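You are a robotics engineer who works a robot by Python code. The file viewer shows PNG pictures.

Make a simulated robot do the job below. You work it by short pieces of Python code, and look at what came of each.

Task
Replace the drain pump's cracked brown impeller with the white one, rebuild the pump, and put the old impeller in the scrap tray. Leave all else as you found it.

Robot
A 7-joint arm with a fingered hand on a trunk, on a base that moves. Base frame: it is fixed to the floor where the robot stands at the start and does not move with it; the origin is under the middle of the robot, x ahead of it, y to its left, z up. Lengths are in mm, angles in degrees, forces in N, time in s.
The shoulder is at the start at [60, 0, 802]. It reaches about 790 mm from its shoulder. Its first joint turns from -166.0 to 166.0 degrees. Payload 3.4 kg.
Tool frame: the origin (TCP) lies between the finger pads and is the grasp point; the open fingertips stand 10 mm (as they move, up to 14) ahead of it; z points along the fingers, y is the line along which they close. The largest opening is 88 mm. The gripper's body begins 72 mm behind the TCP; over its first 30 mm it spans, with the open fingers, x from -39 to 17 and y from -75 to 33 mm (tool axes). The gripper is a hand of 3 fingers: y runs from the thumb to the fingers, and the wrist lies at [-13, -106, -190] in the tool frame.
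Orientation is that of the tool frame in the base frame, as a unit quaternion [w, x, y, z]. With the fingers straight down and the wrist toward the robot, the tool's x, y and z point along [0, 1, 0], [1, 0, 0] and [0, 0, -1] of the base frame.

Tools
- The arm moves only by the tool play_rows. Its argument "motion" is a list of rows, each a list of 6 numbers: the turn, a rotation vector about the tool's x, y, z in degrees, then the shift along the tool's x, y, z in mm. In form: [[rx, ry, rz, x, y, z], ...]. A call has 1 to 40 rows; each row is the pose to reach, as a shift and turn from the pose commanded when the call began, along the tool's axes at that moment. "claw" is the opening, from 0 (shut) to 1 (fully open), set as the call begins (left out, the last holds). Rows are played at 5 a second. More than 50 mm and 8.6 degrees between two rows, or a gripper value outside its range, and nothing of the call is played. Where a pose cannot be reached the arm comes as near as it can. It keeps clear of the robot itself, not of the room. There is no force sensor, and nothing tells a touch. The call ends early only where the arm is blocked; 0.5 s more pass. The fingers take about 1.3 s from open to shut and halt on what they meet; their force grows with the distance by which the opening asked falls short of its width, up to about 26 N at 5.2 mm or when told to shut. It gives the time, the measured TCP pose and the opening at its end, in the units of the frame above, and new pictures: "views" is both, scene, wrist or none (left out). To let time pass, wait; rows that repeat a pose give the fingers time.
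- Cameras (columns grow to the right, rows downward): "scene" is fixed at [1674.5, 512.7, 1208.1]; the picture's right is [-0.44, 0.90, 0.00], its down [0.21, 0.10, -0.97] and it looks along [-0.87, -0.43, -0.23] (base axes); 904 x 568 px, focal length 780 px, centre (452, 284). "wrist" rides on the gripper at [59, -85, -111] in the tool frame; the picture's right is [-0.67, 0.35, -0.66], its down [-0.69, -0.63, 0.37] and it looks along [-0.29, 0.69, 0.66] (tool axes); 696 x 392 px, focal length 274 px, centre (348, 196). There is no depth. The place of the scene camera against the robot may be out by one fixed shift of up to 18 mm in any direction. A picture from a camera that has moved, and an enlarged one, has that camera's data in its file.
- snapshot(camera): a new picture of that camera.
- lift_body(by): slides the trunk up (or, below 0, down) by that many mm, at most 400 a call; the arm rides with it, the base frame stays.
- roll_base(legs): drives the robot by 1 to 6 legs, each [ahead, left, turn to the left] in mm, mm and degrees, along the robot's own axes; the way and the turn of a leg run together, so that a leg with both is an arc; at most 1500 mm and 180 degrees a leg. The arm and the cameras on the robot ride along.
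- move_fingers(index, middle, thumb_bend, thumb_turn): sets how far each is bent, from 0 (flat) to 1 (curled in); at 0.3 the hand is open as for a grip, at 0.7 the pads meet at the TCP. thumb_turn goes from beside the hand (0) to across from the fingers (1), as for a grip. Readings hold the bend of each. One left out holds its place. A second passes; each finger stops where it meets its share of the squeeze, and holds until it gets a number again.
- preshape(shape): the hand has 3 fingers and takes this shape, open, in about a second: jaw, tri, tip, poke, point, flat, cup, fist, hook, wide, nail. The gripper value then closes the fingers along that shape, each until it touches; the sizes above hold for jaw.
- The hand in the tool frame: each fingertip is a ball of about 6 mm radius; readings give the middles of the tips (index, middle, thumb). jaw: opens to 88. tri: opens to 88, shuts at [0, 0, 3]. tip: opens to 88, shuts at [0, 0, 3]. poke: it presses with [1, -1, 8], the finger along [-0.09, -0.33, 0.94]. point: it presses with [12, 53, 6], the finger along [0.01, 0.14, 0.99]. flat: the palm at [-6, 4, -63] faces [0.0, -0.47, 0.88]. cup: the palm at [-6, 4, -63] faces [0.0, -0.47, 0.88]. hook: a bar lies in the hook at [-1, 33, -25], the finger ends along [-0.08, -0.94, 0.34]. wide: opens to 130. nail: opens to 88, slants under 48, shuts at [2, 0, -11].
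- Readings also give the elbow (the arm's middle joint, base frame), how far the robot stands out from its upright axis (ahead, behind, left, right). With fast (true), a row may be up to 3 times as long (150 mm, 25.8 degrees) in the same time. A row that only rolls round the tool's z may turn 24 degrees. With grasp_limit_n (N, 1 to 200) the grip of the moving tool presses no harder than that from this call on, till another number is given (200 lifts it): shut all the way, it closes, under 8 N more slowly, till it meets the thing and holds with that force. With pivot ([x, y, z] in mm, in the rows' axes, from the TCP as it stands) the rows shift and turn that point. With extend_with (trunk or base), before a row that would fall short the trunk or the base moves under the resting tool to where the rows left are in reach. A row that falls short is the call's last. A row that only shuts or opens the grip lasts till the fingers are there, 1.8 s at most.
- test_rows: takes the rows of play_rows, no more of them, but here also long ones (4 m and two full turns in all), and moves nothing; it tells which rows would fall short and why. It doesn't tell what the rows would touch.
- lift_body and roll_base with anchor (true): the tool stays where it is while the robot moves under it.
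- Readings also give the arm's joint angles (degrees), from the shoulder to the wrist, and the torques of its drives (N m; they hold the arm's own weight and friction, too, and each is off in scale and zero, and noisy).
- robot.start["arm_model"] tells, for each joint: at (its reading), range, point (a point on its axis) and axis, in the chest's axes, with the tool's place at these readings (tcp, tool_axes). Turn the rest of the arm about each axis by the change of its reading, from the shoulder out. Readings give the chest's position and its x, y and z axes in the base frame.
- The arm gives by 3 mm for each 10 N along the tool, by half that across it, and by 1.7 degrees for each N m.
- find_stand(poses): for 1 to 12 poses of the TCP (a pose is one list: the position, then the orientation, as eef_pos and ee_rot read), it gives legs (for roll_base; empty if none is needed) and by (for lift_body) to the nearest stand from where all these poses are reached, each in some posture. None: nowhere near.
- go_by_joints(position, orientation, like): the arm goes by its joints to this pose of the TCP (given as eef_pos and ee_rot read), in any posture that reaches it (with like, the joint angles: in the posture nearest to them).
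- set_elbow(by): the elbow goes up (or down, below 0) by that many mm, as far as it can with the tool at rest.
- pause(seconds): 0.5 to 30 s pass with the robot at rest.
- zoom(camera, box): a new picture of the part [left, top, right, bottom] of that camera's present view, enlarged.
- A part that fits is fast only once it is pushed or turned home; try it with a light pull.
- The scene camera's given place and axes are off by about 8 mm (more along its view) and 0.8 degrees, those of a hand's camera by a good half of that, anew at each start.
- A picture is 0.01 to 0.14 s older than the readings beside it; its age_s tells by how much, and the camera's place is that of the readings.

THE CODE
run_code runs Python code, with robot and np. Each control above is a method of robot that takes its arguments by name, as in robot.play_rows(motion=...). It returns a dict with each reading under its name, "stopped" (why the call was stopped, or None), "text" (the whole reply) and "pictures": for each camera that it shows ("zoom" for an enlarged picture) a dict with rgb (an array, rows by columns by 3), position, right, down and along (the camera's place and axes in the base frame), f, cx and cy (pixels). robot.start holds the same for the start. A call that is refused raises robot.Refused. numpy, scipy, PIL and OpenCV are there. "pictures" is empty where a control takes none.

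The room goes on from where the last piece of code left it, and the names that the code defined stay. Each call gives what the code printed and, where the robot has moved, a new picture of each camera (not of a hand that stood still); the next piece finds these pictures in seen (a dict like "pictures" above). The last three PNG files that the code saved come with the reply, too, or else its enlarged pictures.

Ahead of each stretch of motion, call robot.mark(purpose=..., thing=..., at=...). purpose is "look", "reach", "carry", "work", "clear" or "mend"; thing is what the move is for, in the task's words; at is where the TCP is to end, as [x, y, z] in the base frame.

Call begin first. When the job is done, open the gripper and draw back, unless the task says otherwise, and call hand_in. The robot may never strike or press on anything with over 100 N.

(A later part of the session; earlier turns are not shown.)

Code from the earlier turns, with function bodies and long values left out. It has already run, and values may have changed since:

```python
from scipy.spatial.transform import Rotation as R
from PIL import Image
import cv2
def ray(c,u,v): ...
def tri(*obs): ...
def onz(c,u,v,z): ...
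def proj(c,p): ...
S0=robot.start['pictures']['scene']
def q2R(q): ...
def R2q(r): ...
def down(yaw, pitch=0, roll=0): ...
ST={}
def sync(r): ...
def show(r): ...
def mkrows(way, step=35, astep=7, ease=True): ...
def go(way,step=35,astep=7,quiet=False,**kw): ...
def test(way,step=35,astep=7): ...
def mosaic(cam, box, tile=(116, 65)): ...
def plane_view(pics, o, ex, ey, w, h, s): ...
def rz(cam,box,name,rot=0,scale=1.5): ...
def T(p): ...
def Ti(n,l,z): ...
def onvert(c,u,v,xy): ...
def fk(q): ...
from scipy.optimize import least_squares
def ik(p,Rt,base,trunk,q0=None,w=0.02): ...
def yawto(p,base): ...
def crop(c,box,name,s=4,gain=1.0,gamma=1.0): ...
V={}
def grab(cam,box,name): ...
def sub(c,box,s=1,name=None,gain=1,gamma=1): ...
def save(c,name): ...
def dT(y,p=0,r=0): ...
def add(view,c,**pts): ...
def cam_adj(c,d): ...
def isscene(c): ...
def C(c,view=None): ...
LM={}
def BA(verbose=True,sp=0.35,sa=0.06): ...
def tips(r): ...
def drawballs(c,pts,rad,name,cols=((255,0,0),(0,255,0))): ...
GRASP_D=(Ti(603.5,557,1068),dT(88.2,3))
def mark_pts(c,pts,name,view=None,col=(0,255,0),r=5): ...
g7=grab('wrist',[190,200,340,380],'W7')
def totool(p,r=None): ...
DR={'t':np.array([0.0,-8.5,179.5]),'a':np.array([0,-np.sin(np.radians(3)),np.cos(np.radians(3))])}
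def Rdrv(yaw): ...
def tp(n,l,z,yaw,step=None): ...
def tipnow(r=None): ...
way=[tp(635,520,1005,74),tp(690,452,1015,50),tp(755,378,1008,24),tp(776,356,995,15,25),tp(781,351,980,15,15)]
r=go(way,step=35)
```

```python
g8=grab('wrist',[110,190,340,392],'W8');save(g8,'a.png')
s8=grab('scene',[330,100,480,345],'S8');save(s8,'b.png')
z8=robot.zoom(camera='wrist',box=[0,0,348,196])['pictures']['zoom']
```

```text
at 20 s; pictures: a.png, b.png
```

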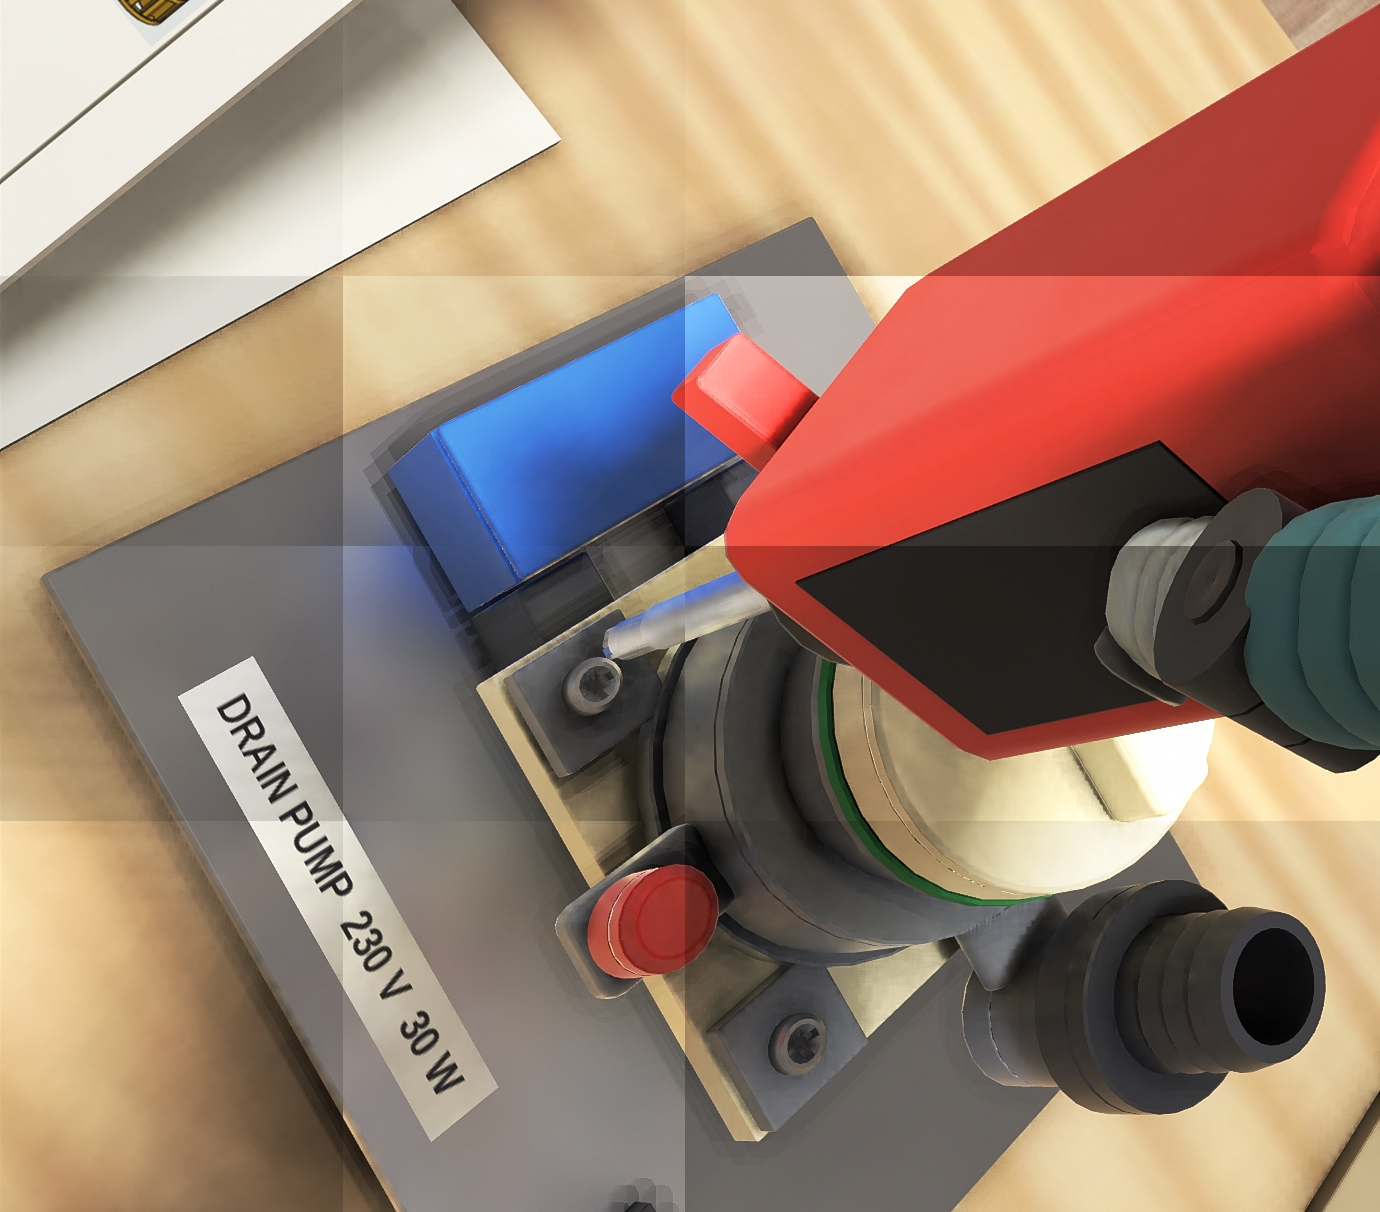

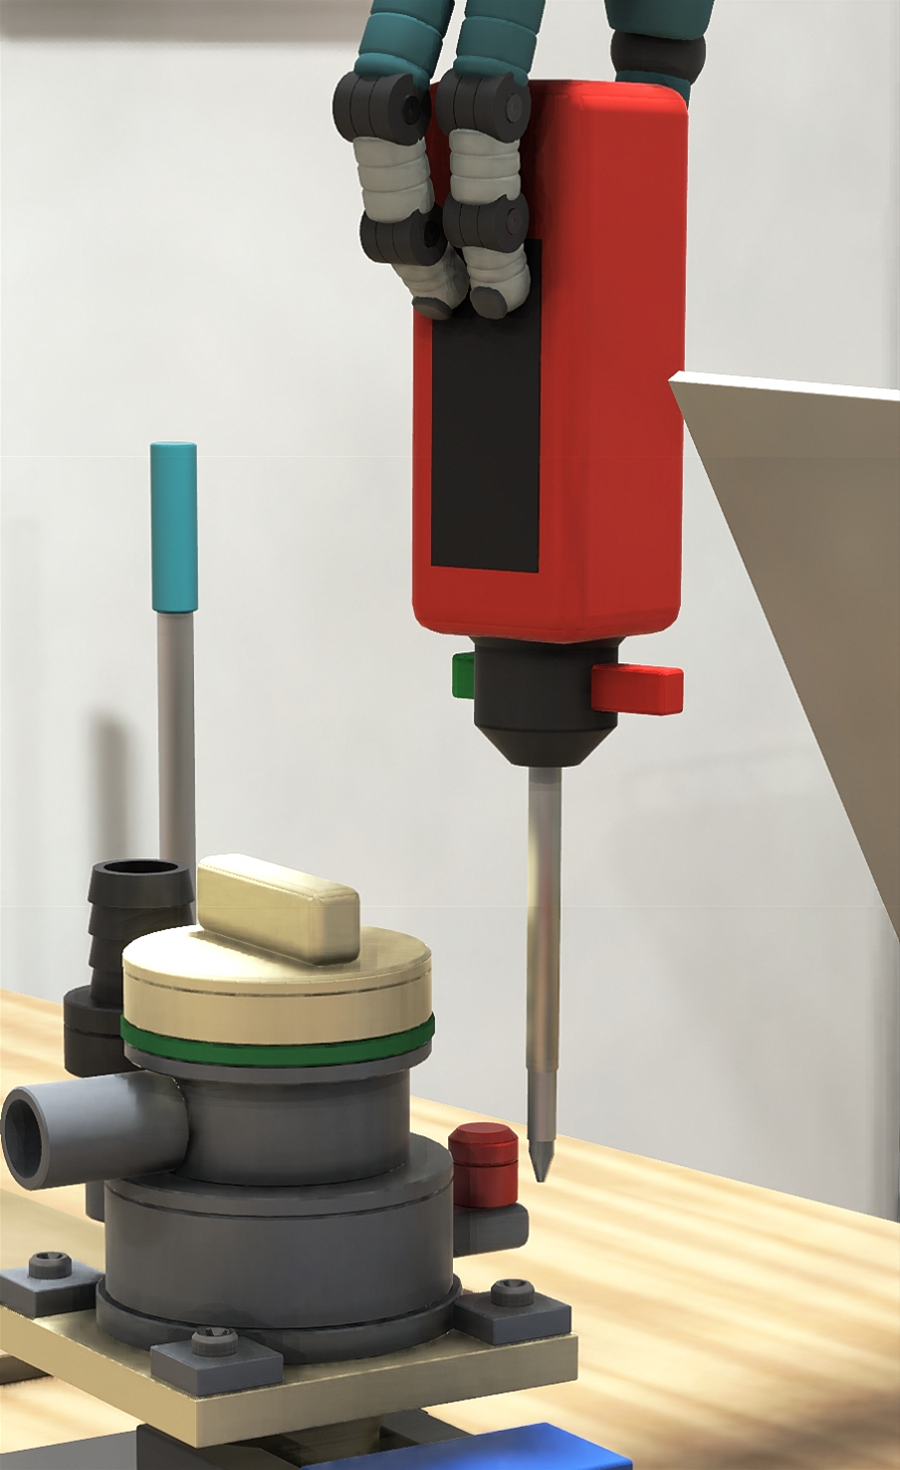

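```python
add('W8',g8,pFL=(45,577),pBL=(812,217),bb=(561,139),lFL=(178,696),lBL=(252,656),lFR=(431,1142),lBR=(498,1087),bluFL=(440,428,2),bluBL=(718,293,2),cFL=(493,680),sFL=(599,681),sFR=(805,1040),redcap=(668,912),hose=(1274,986))
BA()
for k in ('sFL','sFR','h1','h2','h3','hr'): print(k,T(LM[k]))
a=sub(g8,[540,560,800,740],4,'a.png');b=sub(s8,[460,1100,600,1340],5,'b.png')
```

```text
wrist [ 5.77  0.65  4.56 -0.02 -0.36  0.49] +- [0.58 0.6  0.81 0.07 0.07 0.07]
scene [ 0.88  4.72  1.64  0.76 -0.18 -1.1 ] +- [2.43 3.42 2.33 0.19 0.13 0.09]
rms 0.6594092451755041
W0 [ 0.13 -0.27 -0.01  0.09  0.03  0.05]
W1 [ 0.01  0.02 -0.02 -0.02  0.02  0.02]
W2 [-0.1   0.04 -0.06 -0.03 -0.05  0.  ]
W3 [-0.23  0.05  0.1  -0.01 -0.02 -0.02]
W4 [-0.12  0.65 -0.13 -0.1  -0.03 -0.  ]
W5 [-0.06 -0.15  0.02  0.02 -0.    0.  ]
W7 [ 0.02 -0.29 -0.04  0.04 -0.    0.02]
W8 [ 0.49  0.13  0.15 -0.01  0.04 -0.07]
  big W3 redcap [ 0.  -2.9]
  big W3 cFL [-4.1  1.1]
  big W0 hose [1.5 2.3]
  big W0 pFR [ 1.2 -2.5]
sFL [785.4 349.4 951.9]
sFR [775.9 280.  952. ]
h1 [ 705.9 -121.6  897.3]
h2 [ 704.1 -155.7  897.4]
h3 [ 701.2 -191.2  897.4]
hr [606.5 558.1 949.8]
at 20 s; pictures: a.png, b.png
```

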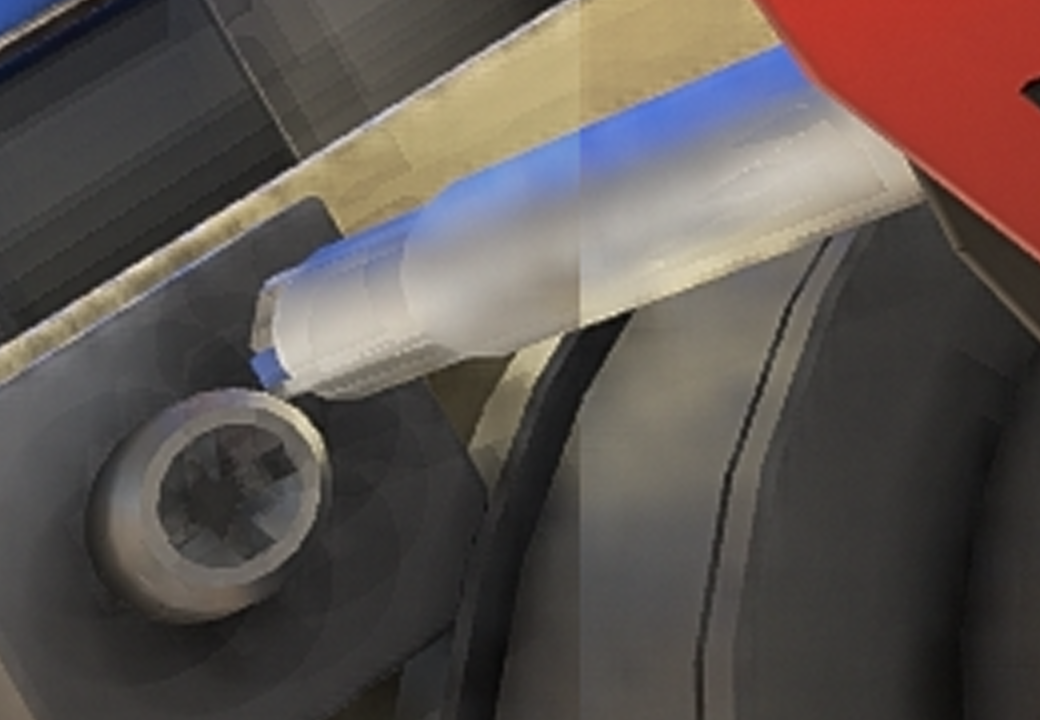

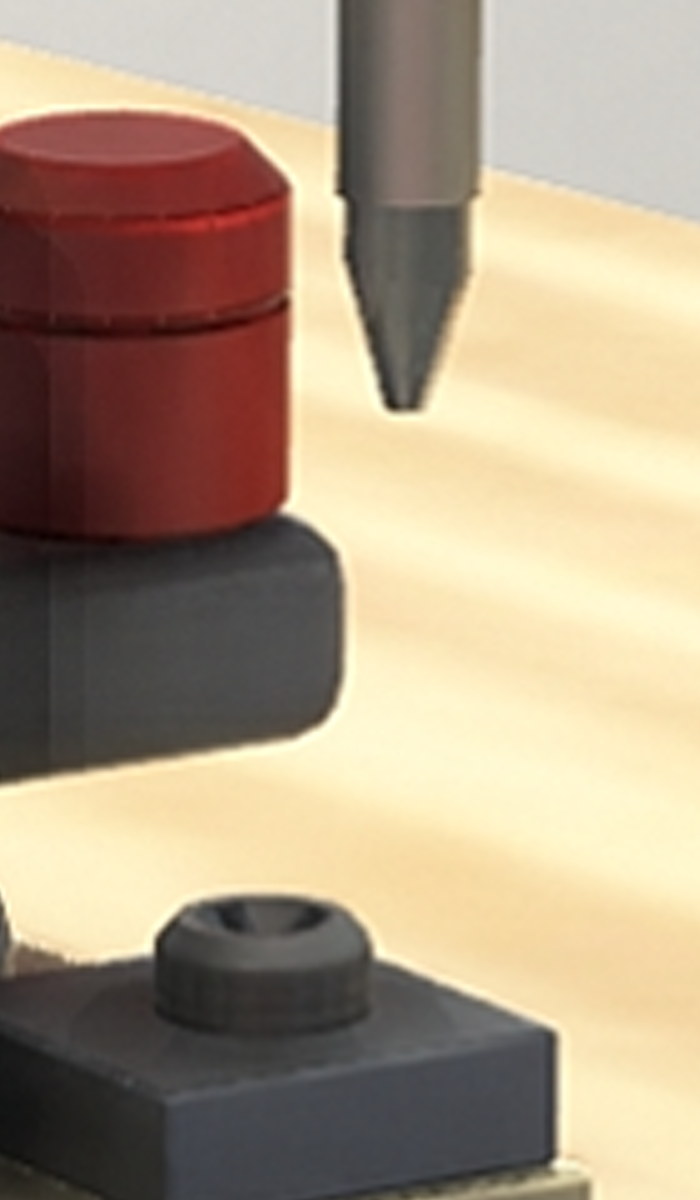

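```python
def plane(c,p1,p2):
    o,d1=ray(c,*p1);_,d2=ray(c,*p2);n=np.cross(d1,d2);return o,n/np.linalg.norm(n)
def cyl_plane(c,e1,e2):
    o,n1=plane(c,*e1);_,n2=plane(c,*e2)
    if n1@n2<0:n2=-n2
    n=n1+n2;return o,n/np.linalg.norm(n)
def rayplane(r_,pl):
    o,d=r_;return o+d*((pl[0]-o)@pl[1])/(d@pl[1])
aw=C(a,'W8');bs=C(b);s8c=C(s8)
pw=cyl_plane(aw,((780,45),(455,183)),((925,205),(490,355)))
o,d1=ray(bs,403,410);_,d2=ray(s8c,545.5,770);ns=np.cross(d1,d2);ns/=np.linalg.norm(ns)
ax=np.cross(ns,pw[1]);ax*=np.sign(ax[2])/np.linalg.norm(ax)
tip=rayplane((o,d1),pw)
print('tip',T(tip),'axis tilt (n,l) deg',np.degrees(T(ax)[:2]),'proj',proj(aw,tip))
print('tri',T(tri((aw,268,352),(bs,403,410))[0]),tri((aw,268,352),(bs,403,410))[1])
sc=tri((aw,240,494),(bs,262,916));print('screw',T(sc[0]),sc[1])
print('tool',totool(tip),q2R(ST['last']['ee_rot']).inv().apply(-ax)*57.3)
# rigid-model check with pad corners
def fitdrv(obs,x0):
    def f(x):
        Rr=R.from_euler('z',x[5]-20,degrees=True);Rr=R.from_rotvec(np.radians([x[3],x[4],0]))*Rr
        return np.concatenate([proj(c,x[:3]+Rr.apply(m))-np.array(uv) for c,m,uv in obs])
    s=least_squares(f,x0);return s.x,s.fun
g8c=C(g8,'W8')
for h0 in (122,123,124,125):
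    # driver frame: x toward fingers, y toward red tab, z up from tip
    ob=[(g8c,[-20.3,13,h0+64.3],(1160,441)),(g8c,[-20.3,13,h0],(795,582)),(g8c,[-20.3,-13,h0],(988,735)),(s8c,[20.3,13,h0],(538,572)),(s8c,[20.3,-13,h0],(431,566)),(s8c,[20.3,13,h0+64.3],(542,240)),(s8c,[0,0,0],(540.6,1182)),(g8c,[0,0,0],(607,648))]
    x,e=fitdrv(ob,np.r_[tip,0,0,15]);axd=R.from_rotvec(np.radians([x[3],x[4],0])).apply([0,0,1]);print(h0,T(x[:3]),np.degrees(T(axd)[:2]),x[5],e)
for k,uv in (('BL',(1054,553)),('BR',(890,477)),('FL',(1353,504))): print(k,T(onz(C(V['S']),*uv,952)))
```

```text
tip [782.6 354.7 974.1] axis tilt (n,l) deg [-1.7 -1.7] proj [281.2 342.3]
tri [782.2 354.6 974. ] [0.2, 0.2]
screw [785.2 349.  952. ] [0.2, 0.2]
tool [  2.7  -4.6 184.9] [ 1.  -1.1 57.3]
122 [781.6 354.6 977. ] [-1.3 -1.8] 12.831020152323154 [  1.1   1.8   1.2  -1.6  -2.9  -0.6   1.6   6.4   2.3   5.7  -0.9   2.9
   3.3 -14.3   4.9  -1.1]
123 [781.8 354.6 976.2] [-1.3 -1.8] 12.73214085726725 [  1.    1.6   1.5  -1.8  -2.6  -0.3   1.6   5.3   2.3   4.5  -0.5   1.8
   2.6 -10.4   4.   -0.5]
124 [781.9 354.5 975.4] [-1.4 -1.8] 12.6338644352704 [ 0.9  1.4  1.8 -2.1 -2.3  0.   1.5  4.1  2.4  3.2 -0.1  0.6  1.9 -6.6
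  3.1  0.2]
125 [782.  354.5 974.6] [-1.5 -1.7] 12.536191091347096 [ 0.8  1.2  2.1 -2.3 -2.   0.3  1.4  3.   2.5  2.   0.3 -0.5  1.3 -2.8
  2.3  0.8]
BL [855.3 340.2 952. ]
BR [845.8 271.6 952. ]
FL [785.5 349.7 952. ]
at 20 s; pictures: none, as the robot has not moved
```

```python
DR['t']=totool(Ti(782.4,354.6,974.1));DR['a']=np.array([0.9,-1.2,57.3])/57.3
SCR={'FL':np.array([785.2,349.1,952.]),'FR':np.array([775.8,279.8,952.]),'BL':np.array([855.0,339.7,952.]),'BR':np.array([845.6,270.8,952.])}
sync(ST['last'])
s=SCR['FL']
robot.mark(purpose='reach',thing='front left housing screw',at=[float(x) for x in tp(*s,15)[0]])
r=go([tp(s[0],s[1],962,15,8),tp(s[0],s[1],955,15,5)]);print(tipnow())
def look(p,name='',sw=36,ss=44,k=1):
    # sharp crops of both cameras around bench point p
    P=Ti(*p)
    w=robot.snapshot(camera='wrist')['pictures']['wrist'];u,v=proj(C(w),P)
    x0=int(np.clip(round(u-58),0,696-116));y0=int(np.clip(round(v-32),0,392-65))
    zw_=robot.zoom(camera='wrist',box=[x0,y0,x0+116,y0+65])['pictures']['zoom']
    u,v=proj(C(S0),P);x0=int(round(u-75));y0=int(round(v-47))
    zs_=robot.zoom(camera='scene',box=[x0,y0,x0+150,y0+94])['pictures']['zoom']
    u,v=proj(C(zw_),P);A=sub(zw_,[int(u)-80,int(v)-80,int(u)+80,int(v)+80],4)
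    u,v=proj(C(zs_),P);B=sub(zs_,[int(u)-80,int(v)-100,int(u)+80,int(v)+60],4)
    return A,B,zw_,zs_
def both(A,B,name='a.png',pts=()):
    ims=[]
    for c in (A,B):
        im=c['rgb'].copy()
        for p,col in pts:
            u,v=proj(C(c),Ti(*p))-.5;cv2.drawMarker(im,(int(round(u)),int(round(v))),col,cv2.MARKER_CROSS,9,1)
        ims.append(im)
    Image.fromarray(np.hstack(ims)).save(name)
A,B,zw_,zs_=look(s);both(A,B,pts=[(s,(0,255,0)),(tipnow(),(255,0,0))])
```

```text
{'stopped': None, 'clock': 21.6, 'eef_pos': [858.5, 59.2, 1140.2], 'ee_rot': [0.014, 0.736, 0.677, 0.003], 'width': 29.4, 'bend': [0.55, 0.55, 0.55, 1.0], 'joint angles': [-30.3, 24.2, -24.8, 75.4, 17.3, 44.7, -13.0], 'joint torques': [-0.32, -12.09, -0.84, -7.27, 0.17, -0.8, 0.08], 'robot x, y, heading': [251.4, 139.5, -20.4], 'trunk travel left (down, up)': [-583.0, 7.0], 'elbow': [444.4, 126.8, 1332.4]}
err [ 0.3 -0.5  0.2] [ 0.  -0.2  0.2]
[786.3 349.1 955.2]
at 22 s; pictures: scene, wrist, a.png
```

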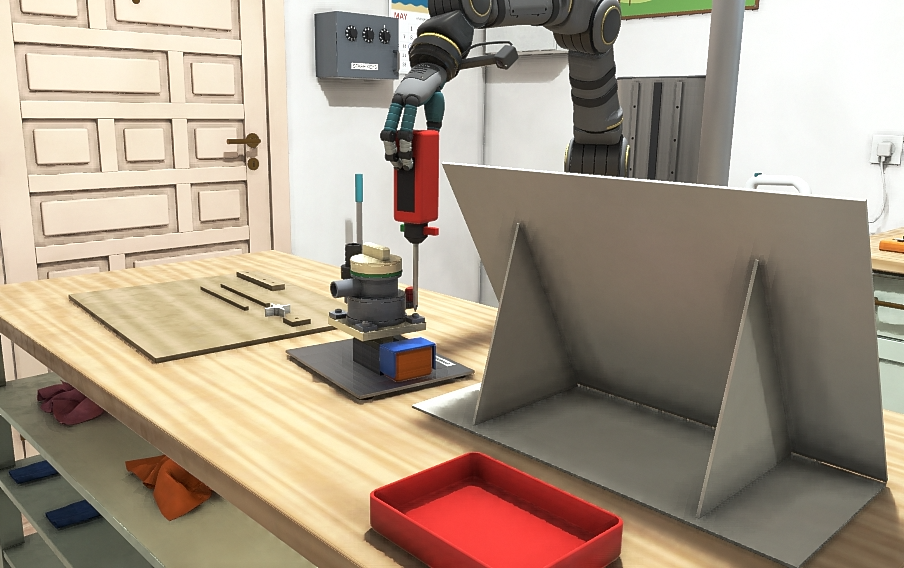

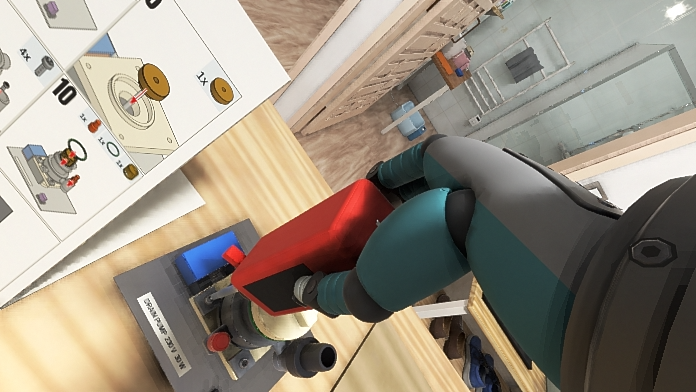

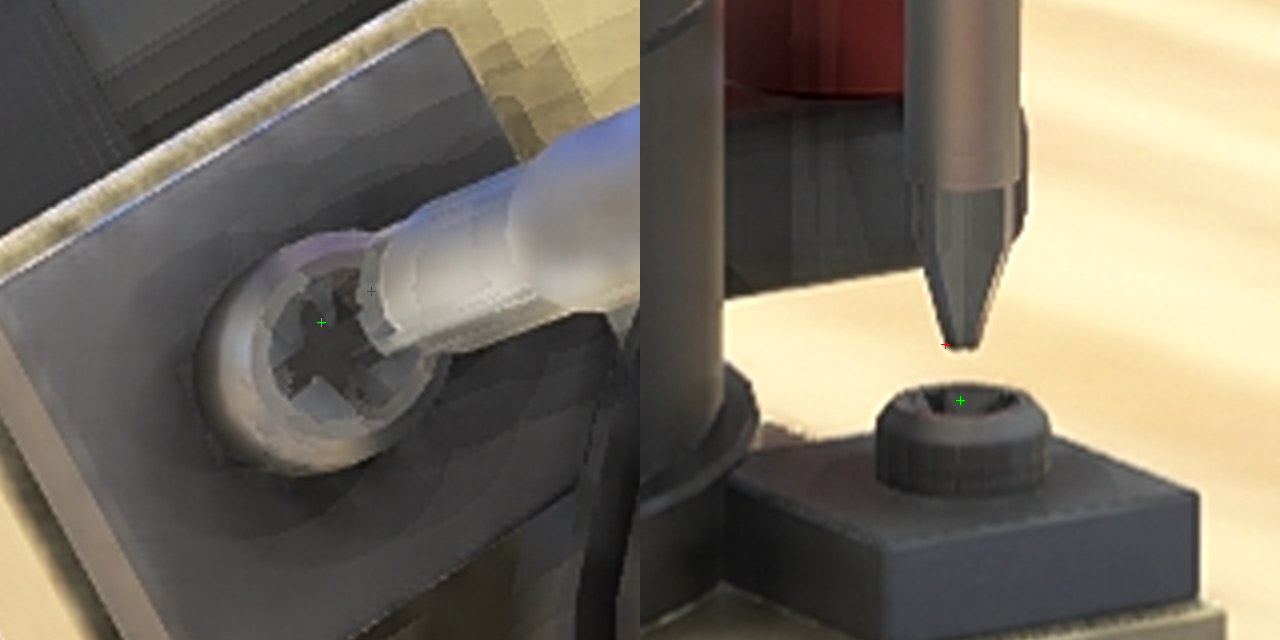

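```python
def rel(dn,dl,dz,step=None):
    w=(ST['p']+Ti(dn,dl,dz),ST['R']);return w+(step,) if step else w
robot.mark(purpose='work',thing='front left housing screw',at=[float(x) for x in rel(0,0,-9)[0]])
r=go([rel(-0.6,-0.8,-3,3),rel(-0.6,-0.8,-9,3)]);print(tipnow())
A,B,zw_,zs_=look(s);both(A,B,pts=[(s,(0,255,0)),(tipnow(),(255,0,0))])
```

```text
{'stopped': None, 'clock': 22.7, 'eef_pos': [858.3, 59.6, 1132.8], 'ee_rot': [0.015, 0.736, 0.677, 0.003], 'width': 29.8, 'bend': [0.55, 0.55, 0.55, 1.0], 'joint angles': [-30.2, 24.2, -24.6, 76.6, 17.5, 43.3, -13.4], 'joint torques': [-0.31, -8.62, -0.37, -4.17, -0.01, -0.16, 0.0], 'robot x, y, heading': [251.4, 139.5, -20.4], 'trunk travel left (down, up)': [-583.0, 7.0], 'elbow': [443.6, 128.8, 1335.1]}
err [0.9 0.5 1.8] [-0.  -0.3  0.2]
[786.3 349.3 947.8]
at 23 s; pictures: scene, wrist, a.png
```

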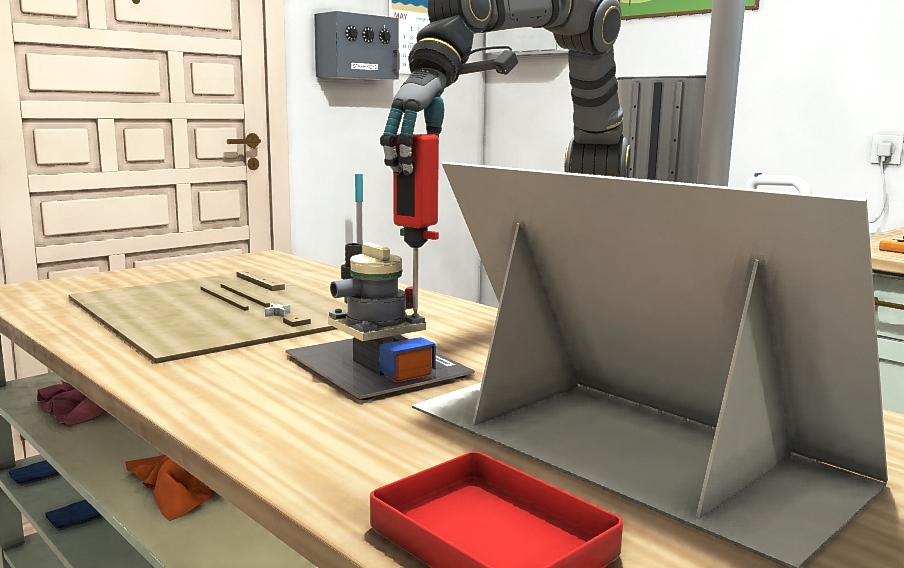

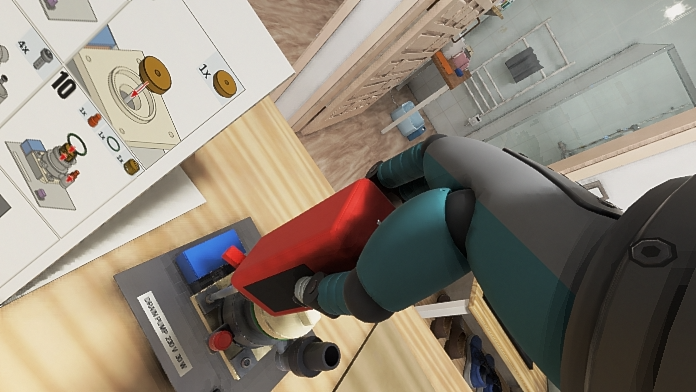

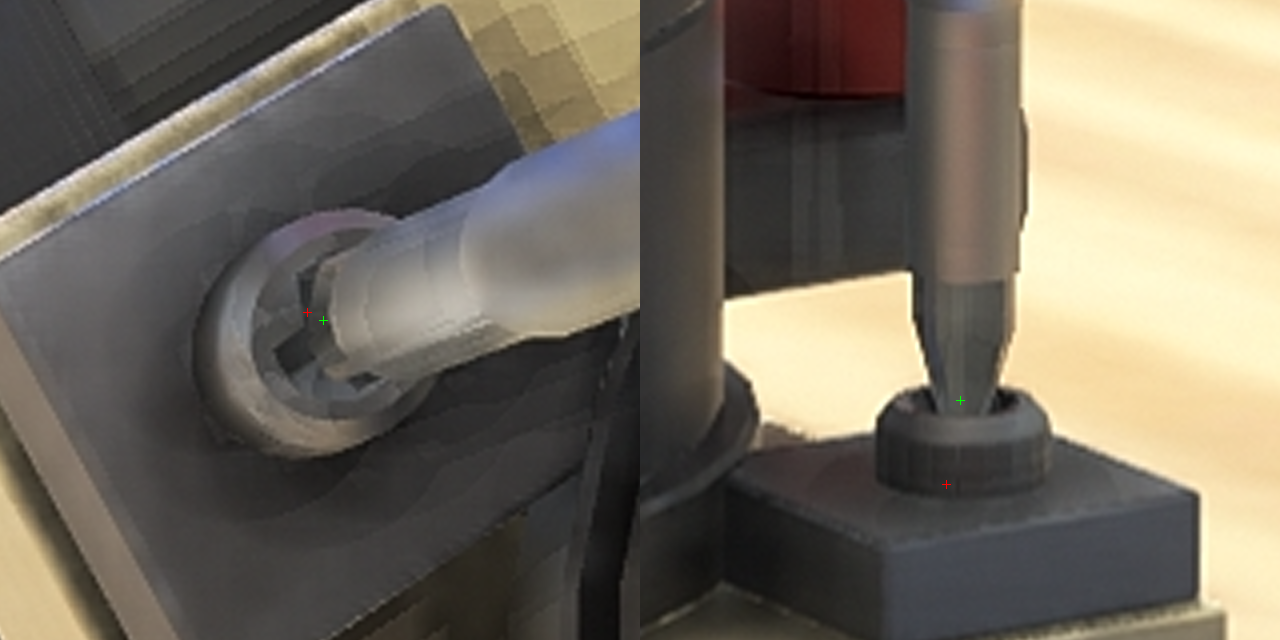

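```python
A0,B0=A,B
r=go([rel(0,0,-5,2.5)]);print(tipnow(),r['fingertips'])
A,B,zw_,zs_=look(s);both(A,B,pts=[(s,(0,255,0)),(tipnow(),(255,0,0))])
```

```text
{'stopped': None, 'clock': 23.6, 'eef_pos': [857.8, 58.1, 1131.5], 'ee_rot': [0.018, 0.734, 0.679, 0.006], 'width': 29.1, 'bend': [0.58, 0.55, 0.6, 1.0], 'joint angles': [-29.8, 24.0, -24.1, 77.2, 17.9, 42.4, -14.3], 'joint torques': [-0.84, -3.99, 0.02, -1.44, -0.24, 0.88, -0.02], 'robot x, y, heading': [251.4, 139.5, -20.4], 'trunk travel left (down, up)': [-583.0, 7.0], 'elbow': [442.1, 129.3, 1335.4]}
err [ 0.4 -1.   5.5] [-0.1 -0.8  0.5]
[787.8 348.2 946.5] [[5.8, 18.7, 2.7], [-9.2, 23.2, 2.8], [-9.4, -27.7, 2.5]]
at 25 s; pictures: scene, wrist, a.png
```

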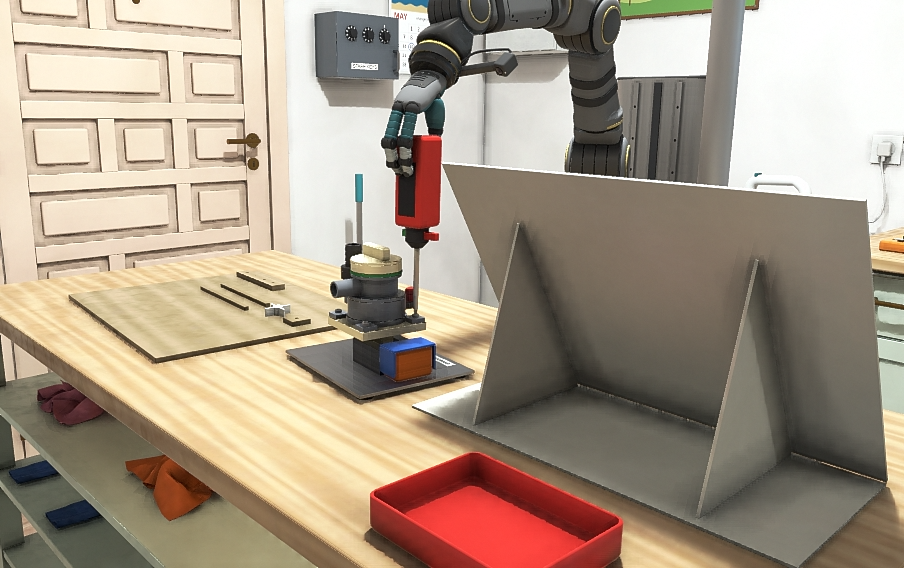

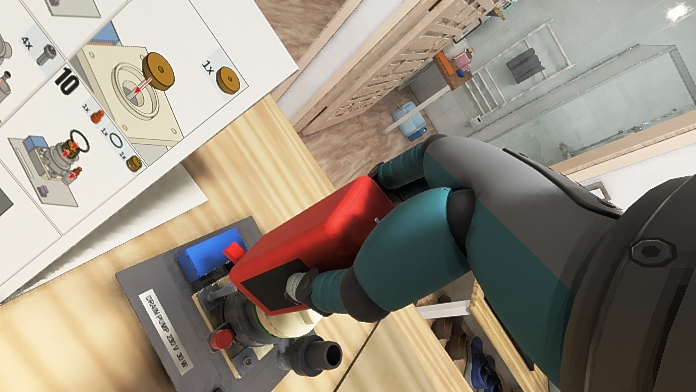

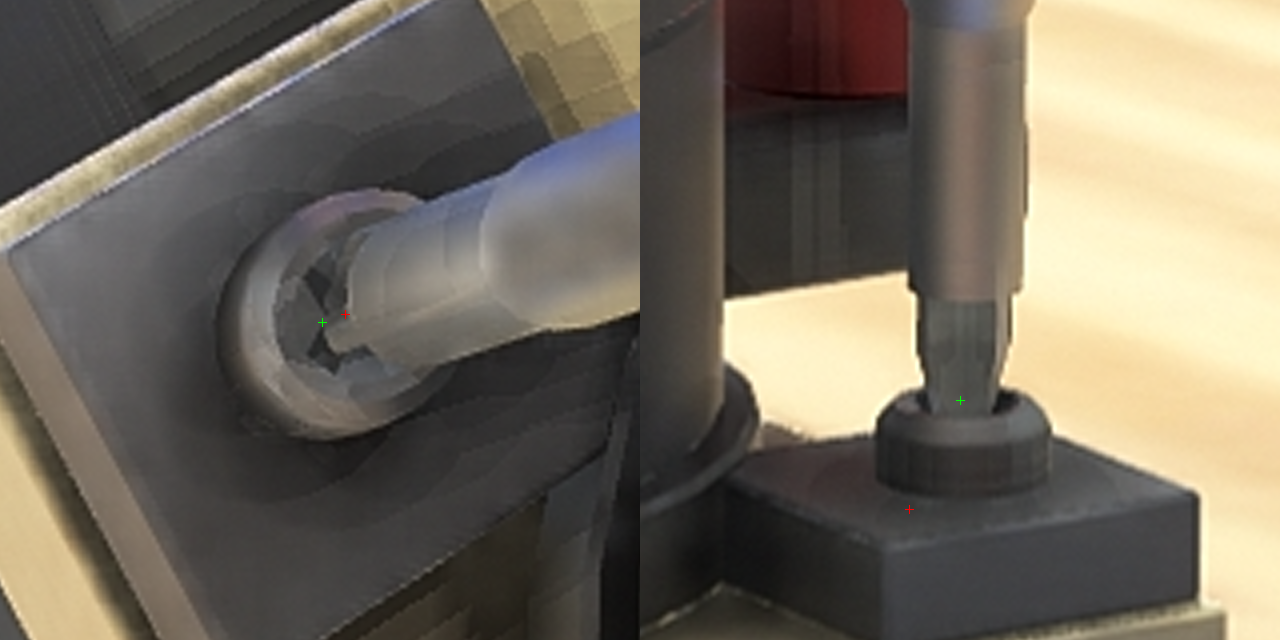

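```python
robot.mark(purpose='carry',thing='red screwdriver back to its block to reverse it',at=[float(x) for x in GRASP_D[0]])
r=go([rel(0,0,14,7),rel(-2,2,40,15)]);print(tipnow(),r['fingertips'])
g9=grab('wrist',[195,245,311,320],'W9');s9=grab('scene',[330,120,480,345],'S9')
Image.fromarray(g9['rgb']).resize((1392,900),Image.BICUBIC).save('a.png');save(s9,'b.png')
```

```text
{'stopped': None, 'clock': 26.6, 'eef_pos': [857.3, 62.5, 1165.4], 'ee_rot': [0.014, 0.736, 0.677, 0.001], 'width': 29.6, 'bend': [0.56, 0.56, 0.55, 0.98], 'joint angles': [-30.2, 23.7, -24.9, 71.2, 16.1, 49.2, -11.6], 'joint torques': [-0.18, -12.12, -0.84, -7.25, 0.22, -0.9, 0.08], 'robot x, y, heading': [251.4, 139.5, -20.4], 'trunk travel left (down, up)': [-583.0, 7.0], 'elbow': [440.3, 129.0, 1334.4]}
err [ 1.1  0.8 -0.6] [-0.1 -0.   0.2]
[783.7 351.2 980.4] [[4.4, 20.0, 3.5], [-9.6, 21.3, 3.4], [2.6, -27.2, 1.9]]
at 27 s; pictures: scene, wrist, a.png, b.png
```

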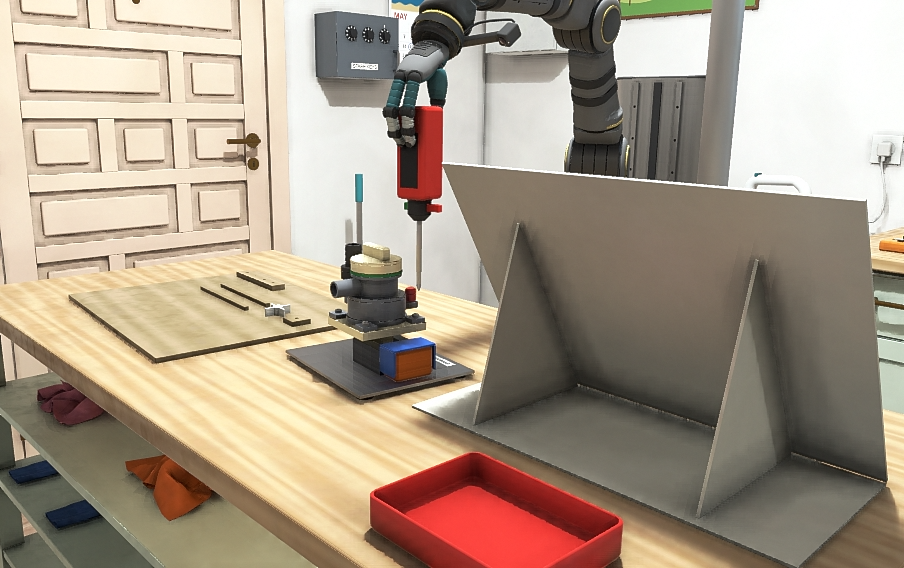

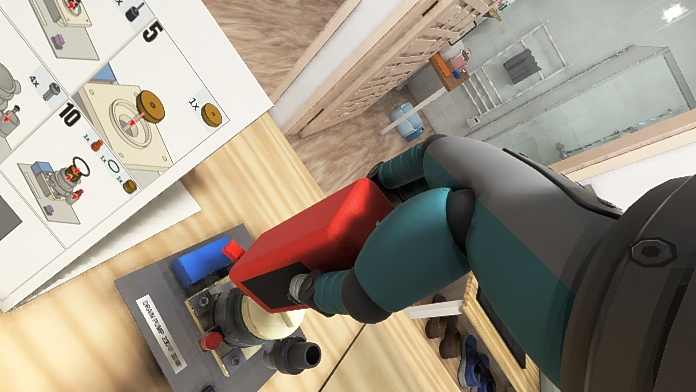

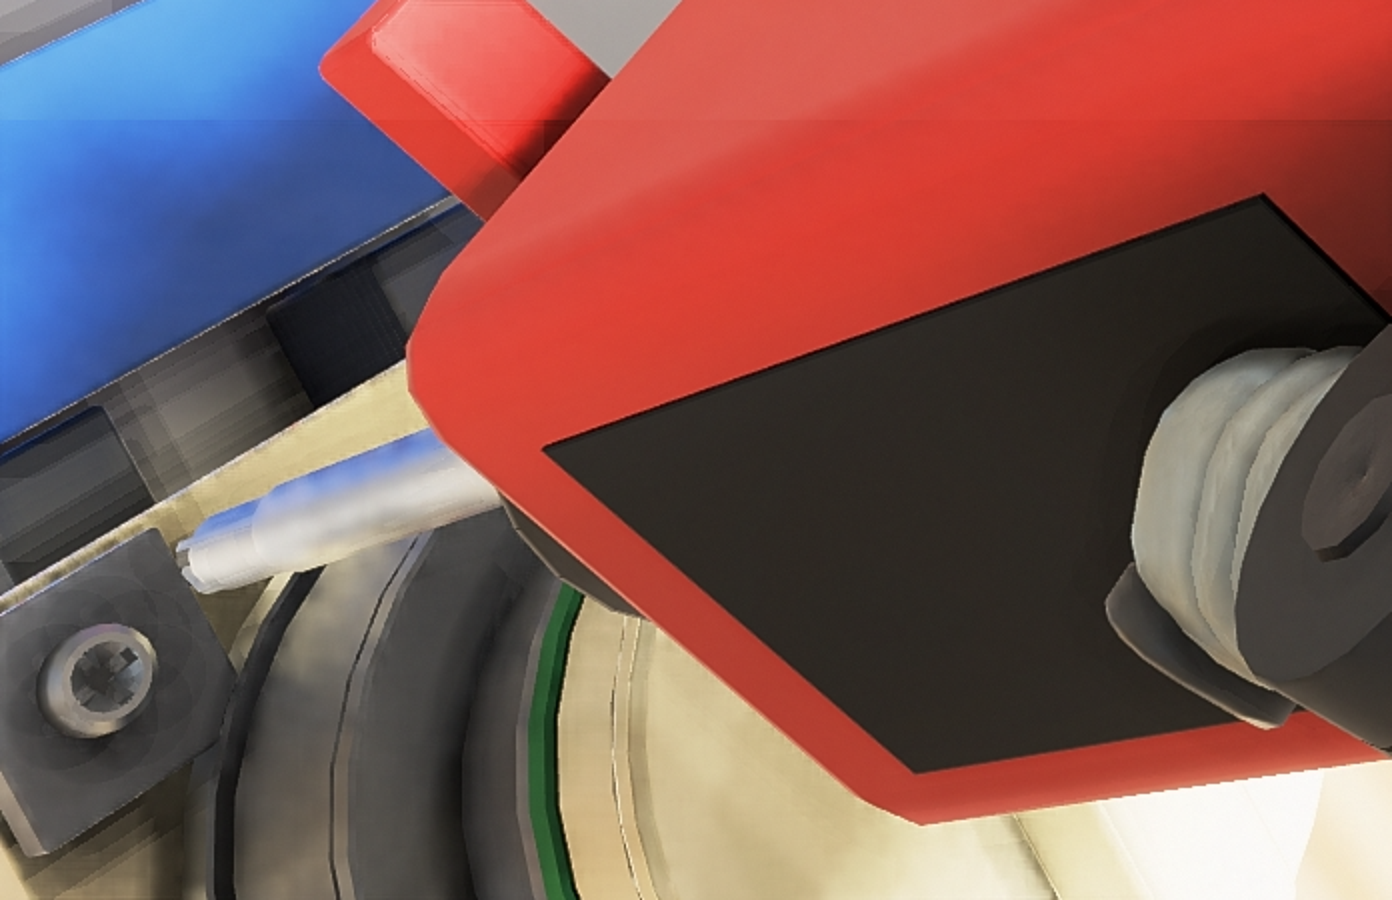

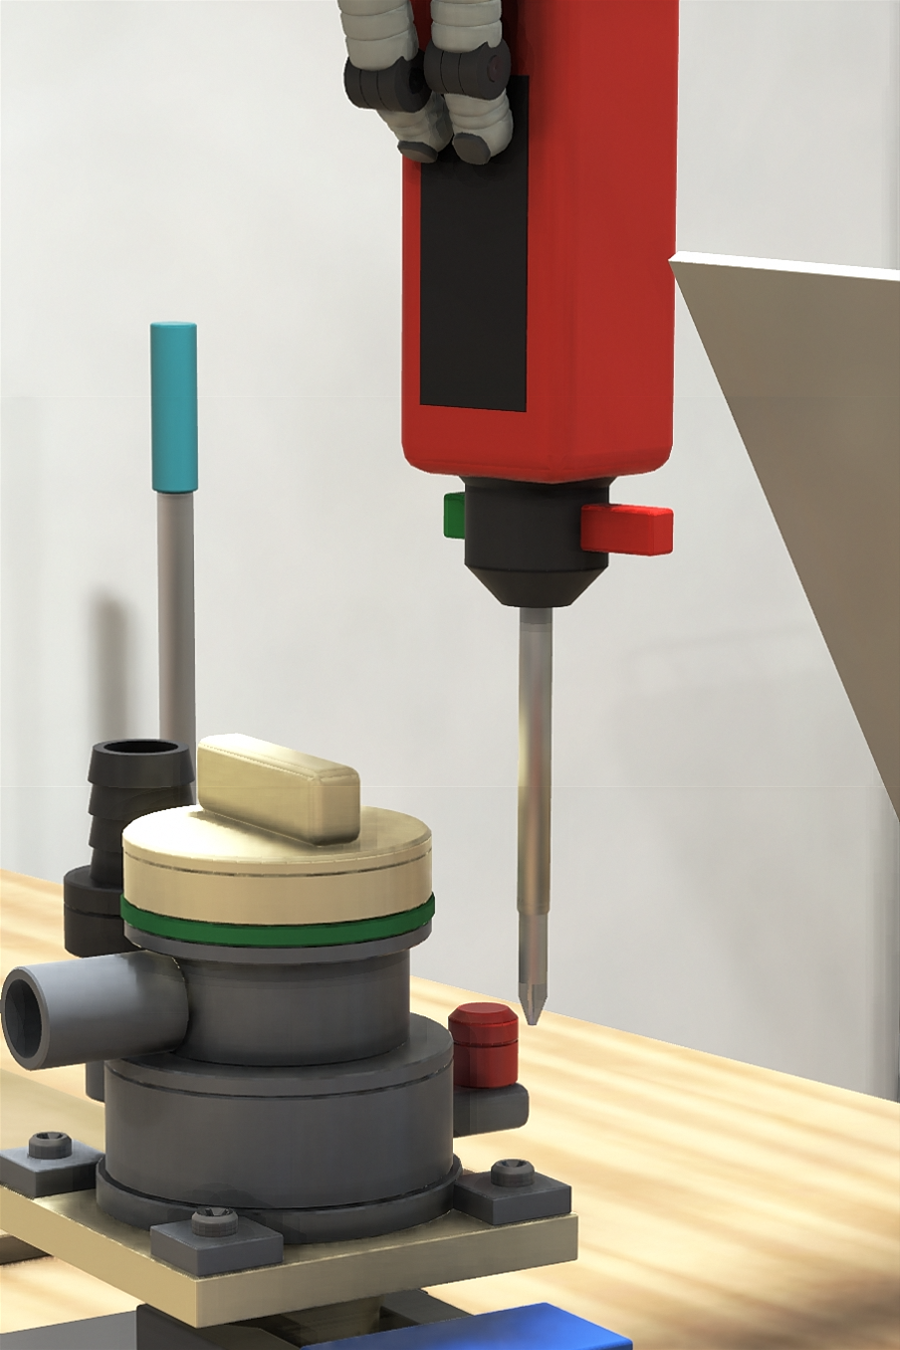

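```python
from scipy.ndimage import map_coordinates,gaussian_filter1d
H0=125.7
def projN(c,P):
    q=np.asarray(P,float)-c['position'];w=q@c['along']
    return np.stack([c['cx']+c['f']*(q@c['right'])/w,c['cy']+c['f']*(q@c['down'])/w],-1)
def samp(c,uv):
    return np.stack([map_coordinates(c['rgb'][...,k].astype(float) if 'flt' not in c else c['flt'][...,k],[uv[...,1]-.5,uv[...,0]-.5],order=1,mode='nearest') for k in range(3)],-1)
def Dpose(x):
    return x[:3],R.from_rotvec(np.radians([x[3],x[4],0]))*R.from_euler('z',x[5]-20,degrees=True)
def model_edges(c,x):
    o,Rr=Dpose(x);cam=Rr.inv().apply(c['position']-o);E=[]
    sx=np.sign(cam[0])*20.3
    if abs(cam[0])/np.linalg.norm(cam[:2])>0.25:
        sc=isscene(c.get('raw',c)) or c.get('cam')=='scene'
        for z in np.linspace(H0+3,H0+(38 if sc else 58),10): E.append(('pad',[sx,13,z],[0,0,1],[0,1,0]))
        for z in np.linspace(H0+3,H0+(38 if sc else 20),8): E.append(('pad',[sx,-13,z],[0,0,1],[0,-1,0]))
        for y in np.linspace(-10,10,8): E.append(('pad',[sx,y,H0],[0,1,0],[0,0,-1]))
        if not sc:
            for y in np.linspace(7,11,3): E.append(('pad',[sx,y,H0+64.3],[0,1,0],[0,0,1]))
    s_=np.array([-cam[1],cam[0],0]);s_/=np.linalg.norm(s_)
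    for z in np.linspace(27,78 if c.get('cam')=='scene' else 50,14):
        for sg in (1,-1): E.append(('shaft',sg*s_*3.17+[0,0,z],[0,0,1],sg*s_))
    return E
def fit_driver(cams,x0,ranges=(30,10,5),prior=None,draw=None):
    x=np.array(x0,float)
    for c in cams: c['flt']=c['rgb'].astype(np.float32)
    for it,rg in enumerate(ranges):
        meas=[]
        for c in cams:
            o,Rr=Dpose(x);Hh,Ww=c['rgb'].shape[:2]
            for kind,m,t,nrm in model_edges(c,x):
                if kind=='shaft' and it==0 and len(ranges)>2: continue
                m=np.array(m,float);P=o+Rr.apply(m);uv=proj(c,P)
                if not(8<uv[0]<Ww-8 and 8<uv[1]<Hh-8): continue
                tt=proj(c,P+Rr.apply(t))-uv;tt/=np.linalg.norm(tt);nv=np.array([-tt[1],tt[0]])
                if nv@(proj(c,P+Rr.apply(nrm))-uv)<0: nv=-nv
                ss=np.arange(-rg,rg+.01,.5)
                pr=np.mean([samp(c,uv+ss[:,None]*nv+k*tt) for k in (-2,0,2)],0)
                if kind=='pad':
                    f=pr[:,0]-pr[:,1];g=np.gradient(gaussian_filter1d(f,2));i=np.argmax(g)
                    if g[i]<5 or f[max(i-8,0)]>25: continue
                else:
                    g=np.linalg.norm(np.gradient(gaussian_filter1d(pr,2,axis=0),axis=0),axis=1);i=np.argmax(g)
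                    if g[i]<3: continue
                if i in(0,len(ss)-1): continue
                d=0.5*(g[i-1]-g[i+1])/(g[i-1]-2*g[i]+g[i+1]-1e-9)
                meas.append((c,m,uv+(ss[i]+.5*d)*nv,nv,kind))
        def f(xx):
            o,Rr=Dpose(xx);Rm=Rr.as_matrix()
            e=np.array([(proj(c,o+Rm@m)-uv)@nv*(1 if kind=='shaft' else 0.5) for c,m,uv,nv,kind in meas])
            return np.r_[e,(xx-x0)/np.array([8,8,8,5,5,10.] if prior is None else prior)]
        s_=least_squares(f,x,loss='cauchy',f_scale=1.0);x=s_.x
    e=s_.fun[:len(meas)]
    print('driver fit: tip',T(x[:3]),'lean',np.degrees(T(Dpose(x)[1].apply([0,0,1]))[:2]),'yaw %.1f'%x[5],'n',len(meas),'inl',int((abs(e)<1.5).sum()))
    if draw:
        ims=[]
        for c in cams:
            im=c['rgb'].copy();o,Rr=Dpose(x)
            for (cc,m,uv,nv,kind),ee in zip(meas,e):
                if cc is c: cv2.circle(im,tuple(int(round(a-.5)) for a in uv),2,(0,255,0) if abs(ee)<1.5 else (255,255,0),-1)
            cv2.drawMarker(im,tuple(int(round(a-.5)) for a in proj(c,o)),(255,0,255),cv2.MARKER_CROSS,9,1);ims.append(im)
        hh=max(i.shape[0] for i in ims);Image.fromarray(np.hstack([np.pad(i,((0,hh-i.shape[0]),(0,0),(0,0))) for i in ims])).save(draw)
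    return x
def guess_driver(r=None):
    r=r or ST['last'];Rr=q2R(r['ee_rot']);o=np.array(r['eef_pos'])+Rr.apply(DR['t']);ax=-Rr.apply(DR['a']);ax/=np.linalg.norm(ax)
    y=T(Rr.apply([0,1,0]));return np.r_[o,np.degrees([-ax[1],ax[0]]),np.degrees(np.arctan2(y[1],y[0]))+DR.get('yaw',0)]
def set_driver(x,r=None):
    r=r or ST['last'];Rr=q2R(r['ee_rot']);DR['t']=totool(x[:3],r);DR['a']=Rr.inv().apply(-Dpose(x)[1].apply([0,0,1]))
    y=T(Rr.apply([0,1,0]));DR['yaw']=x[5]-np.degrees(np.arctan2(y[1],y[0]));print('in hand',DR['t'],DR['a']*57.3,round(DR['yaw'],1))
x=fit_driver([C(g9),C(s9)],guess_driver(),ranges=(40,12,6,4),draw='a.png');set_driver(x)
```

```text
driver fit: tip [785.6 356.  983. ] lean [-0.9 -1.4] yaw 11.7 n 110 inl 105
in hand [  6.7  -1.6 182.4] [ 2.2  0.  57.3] -3.5
at 27 s; pictures: a.png
```

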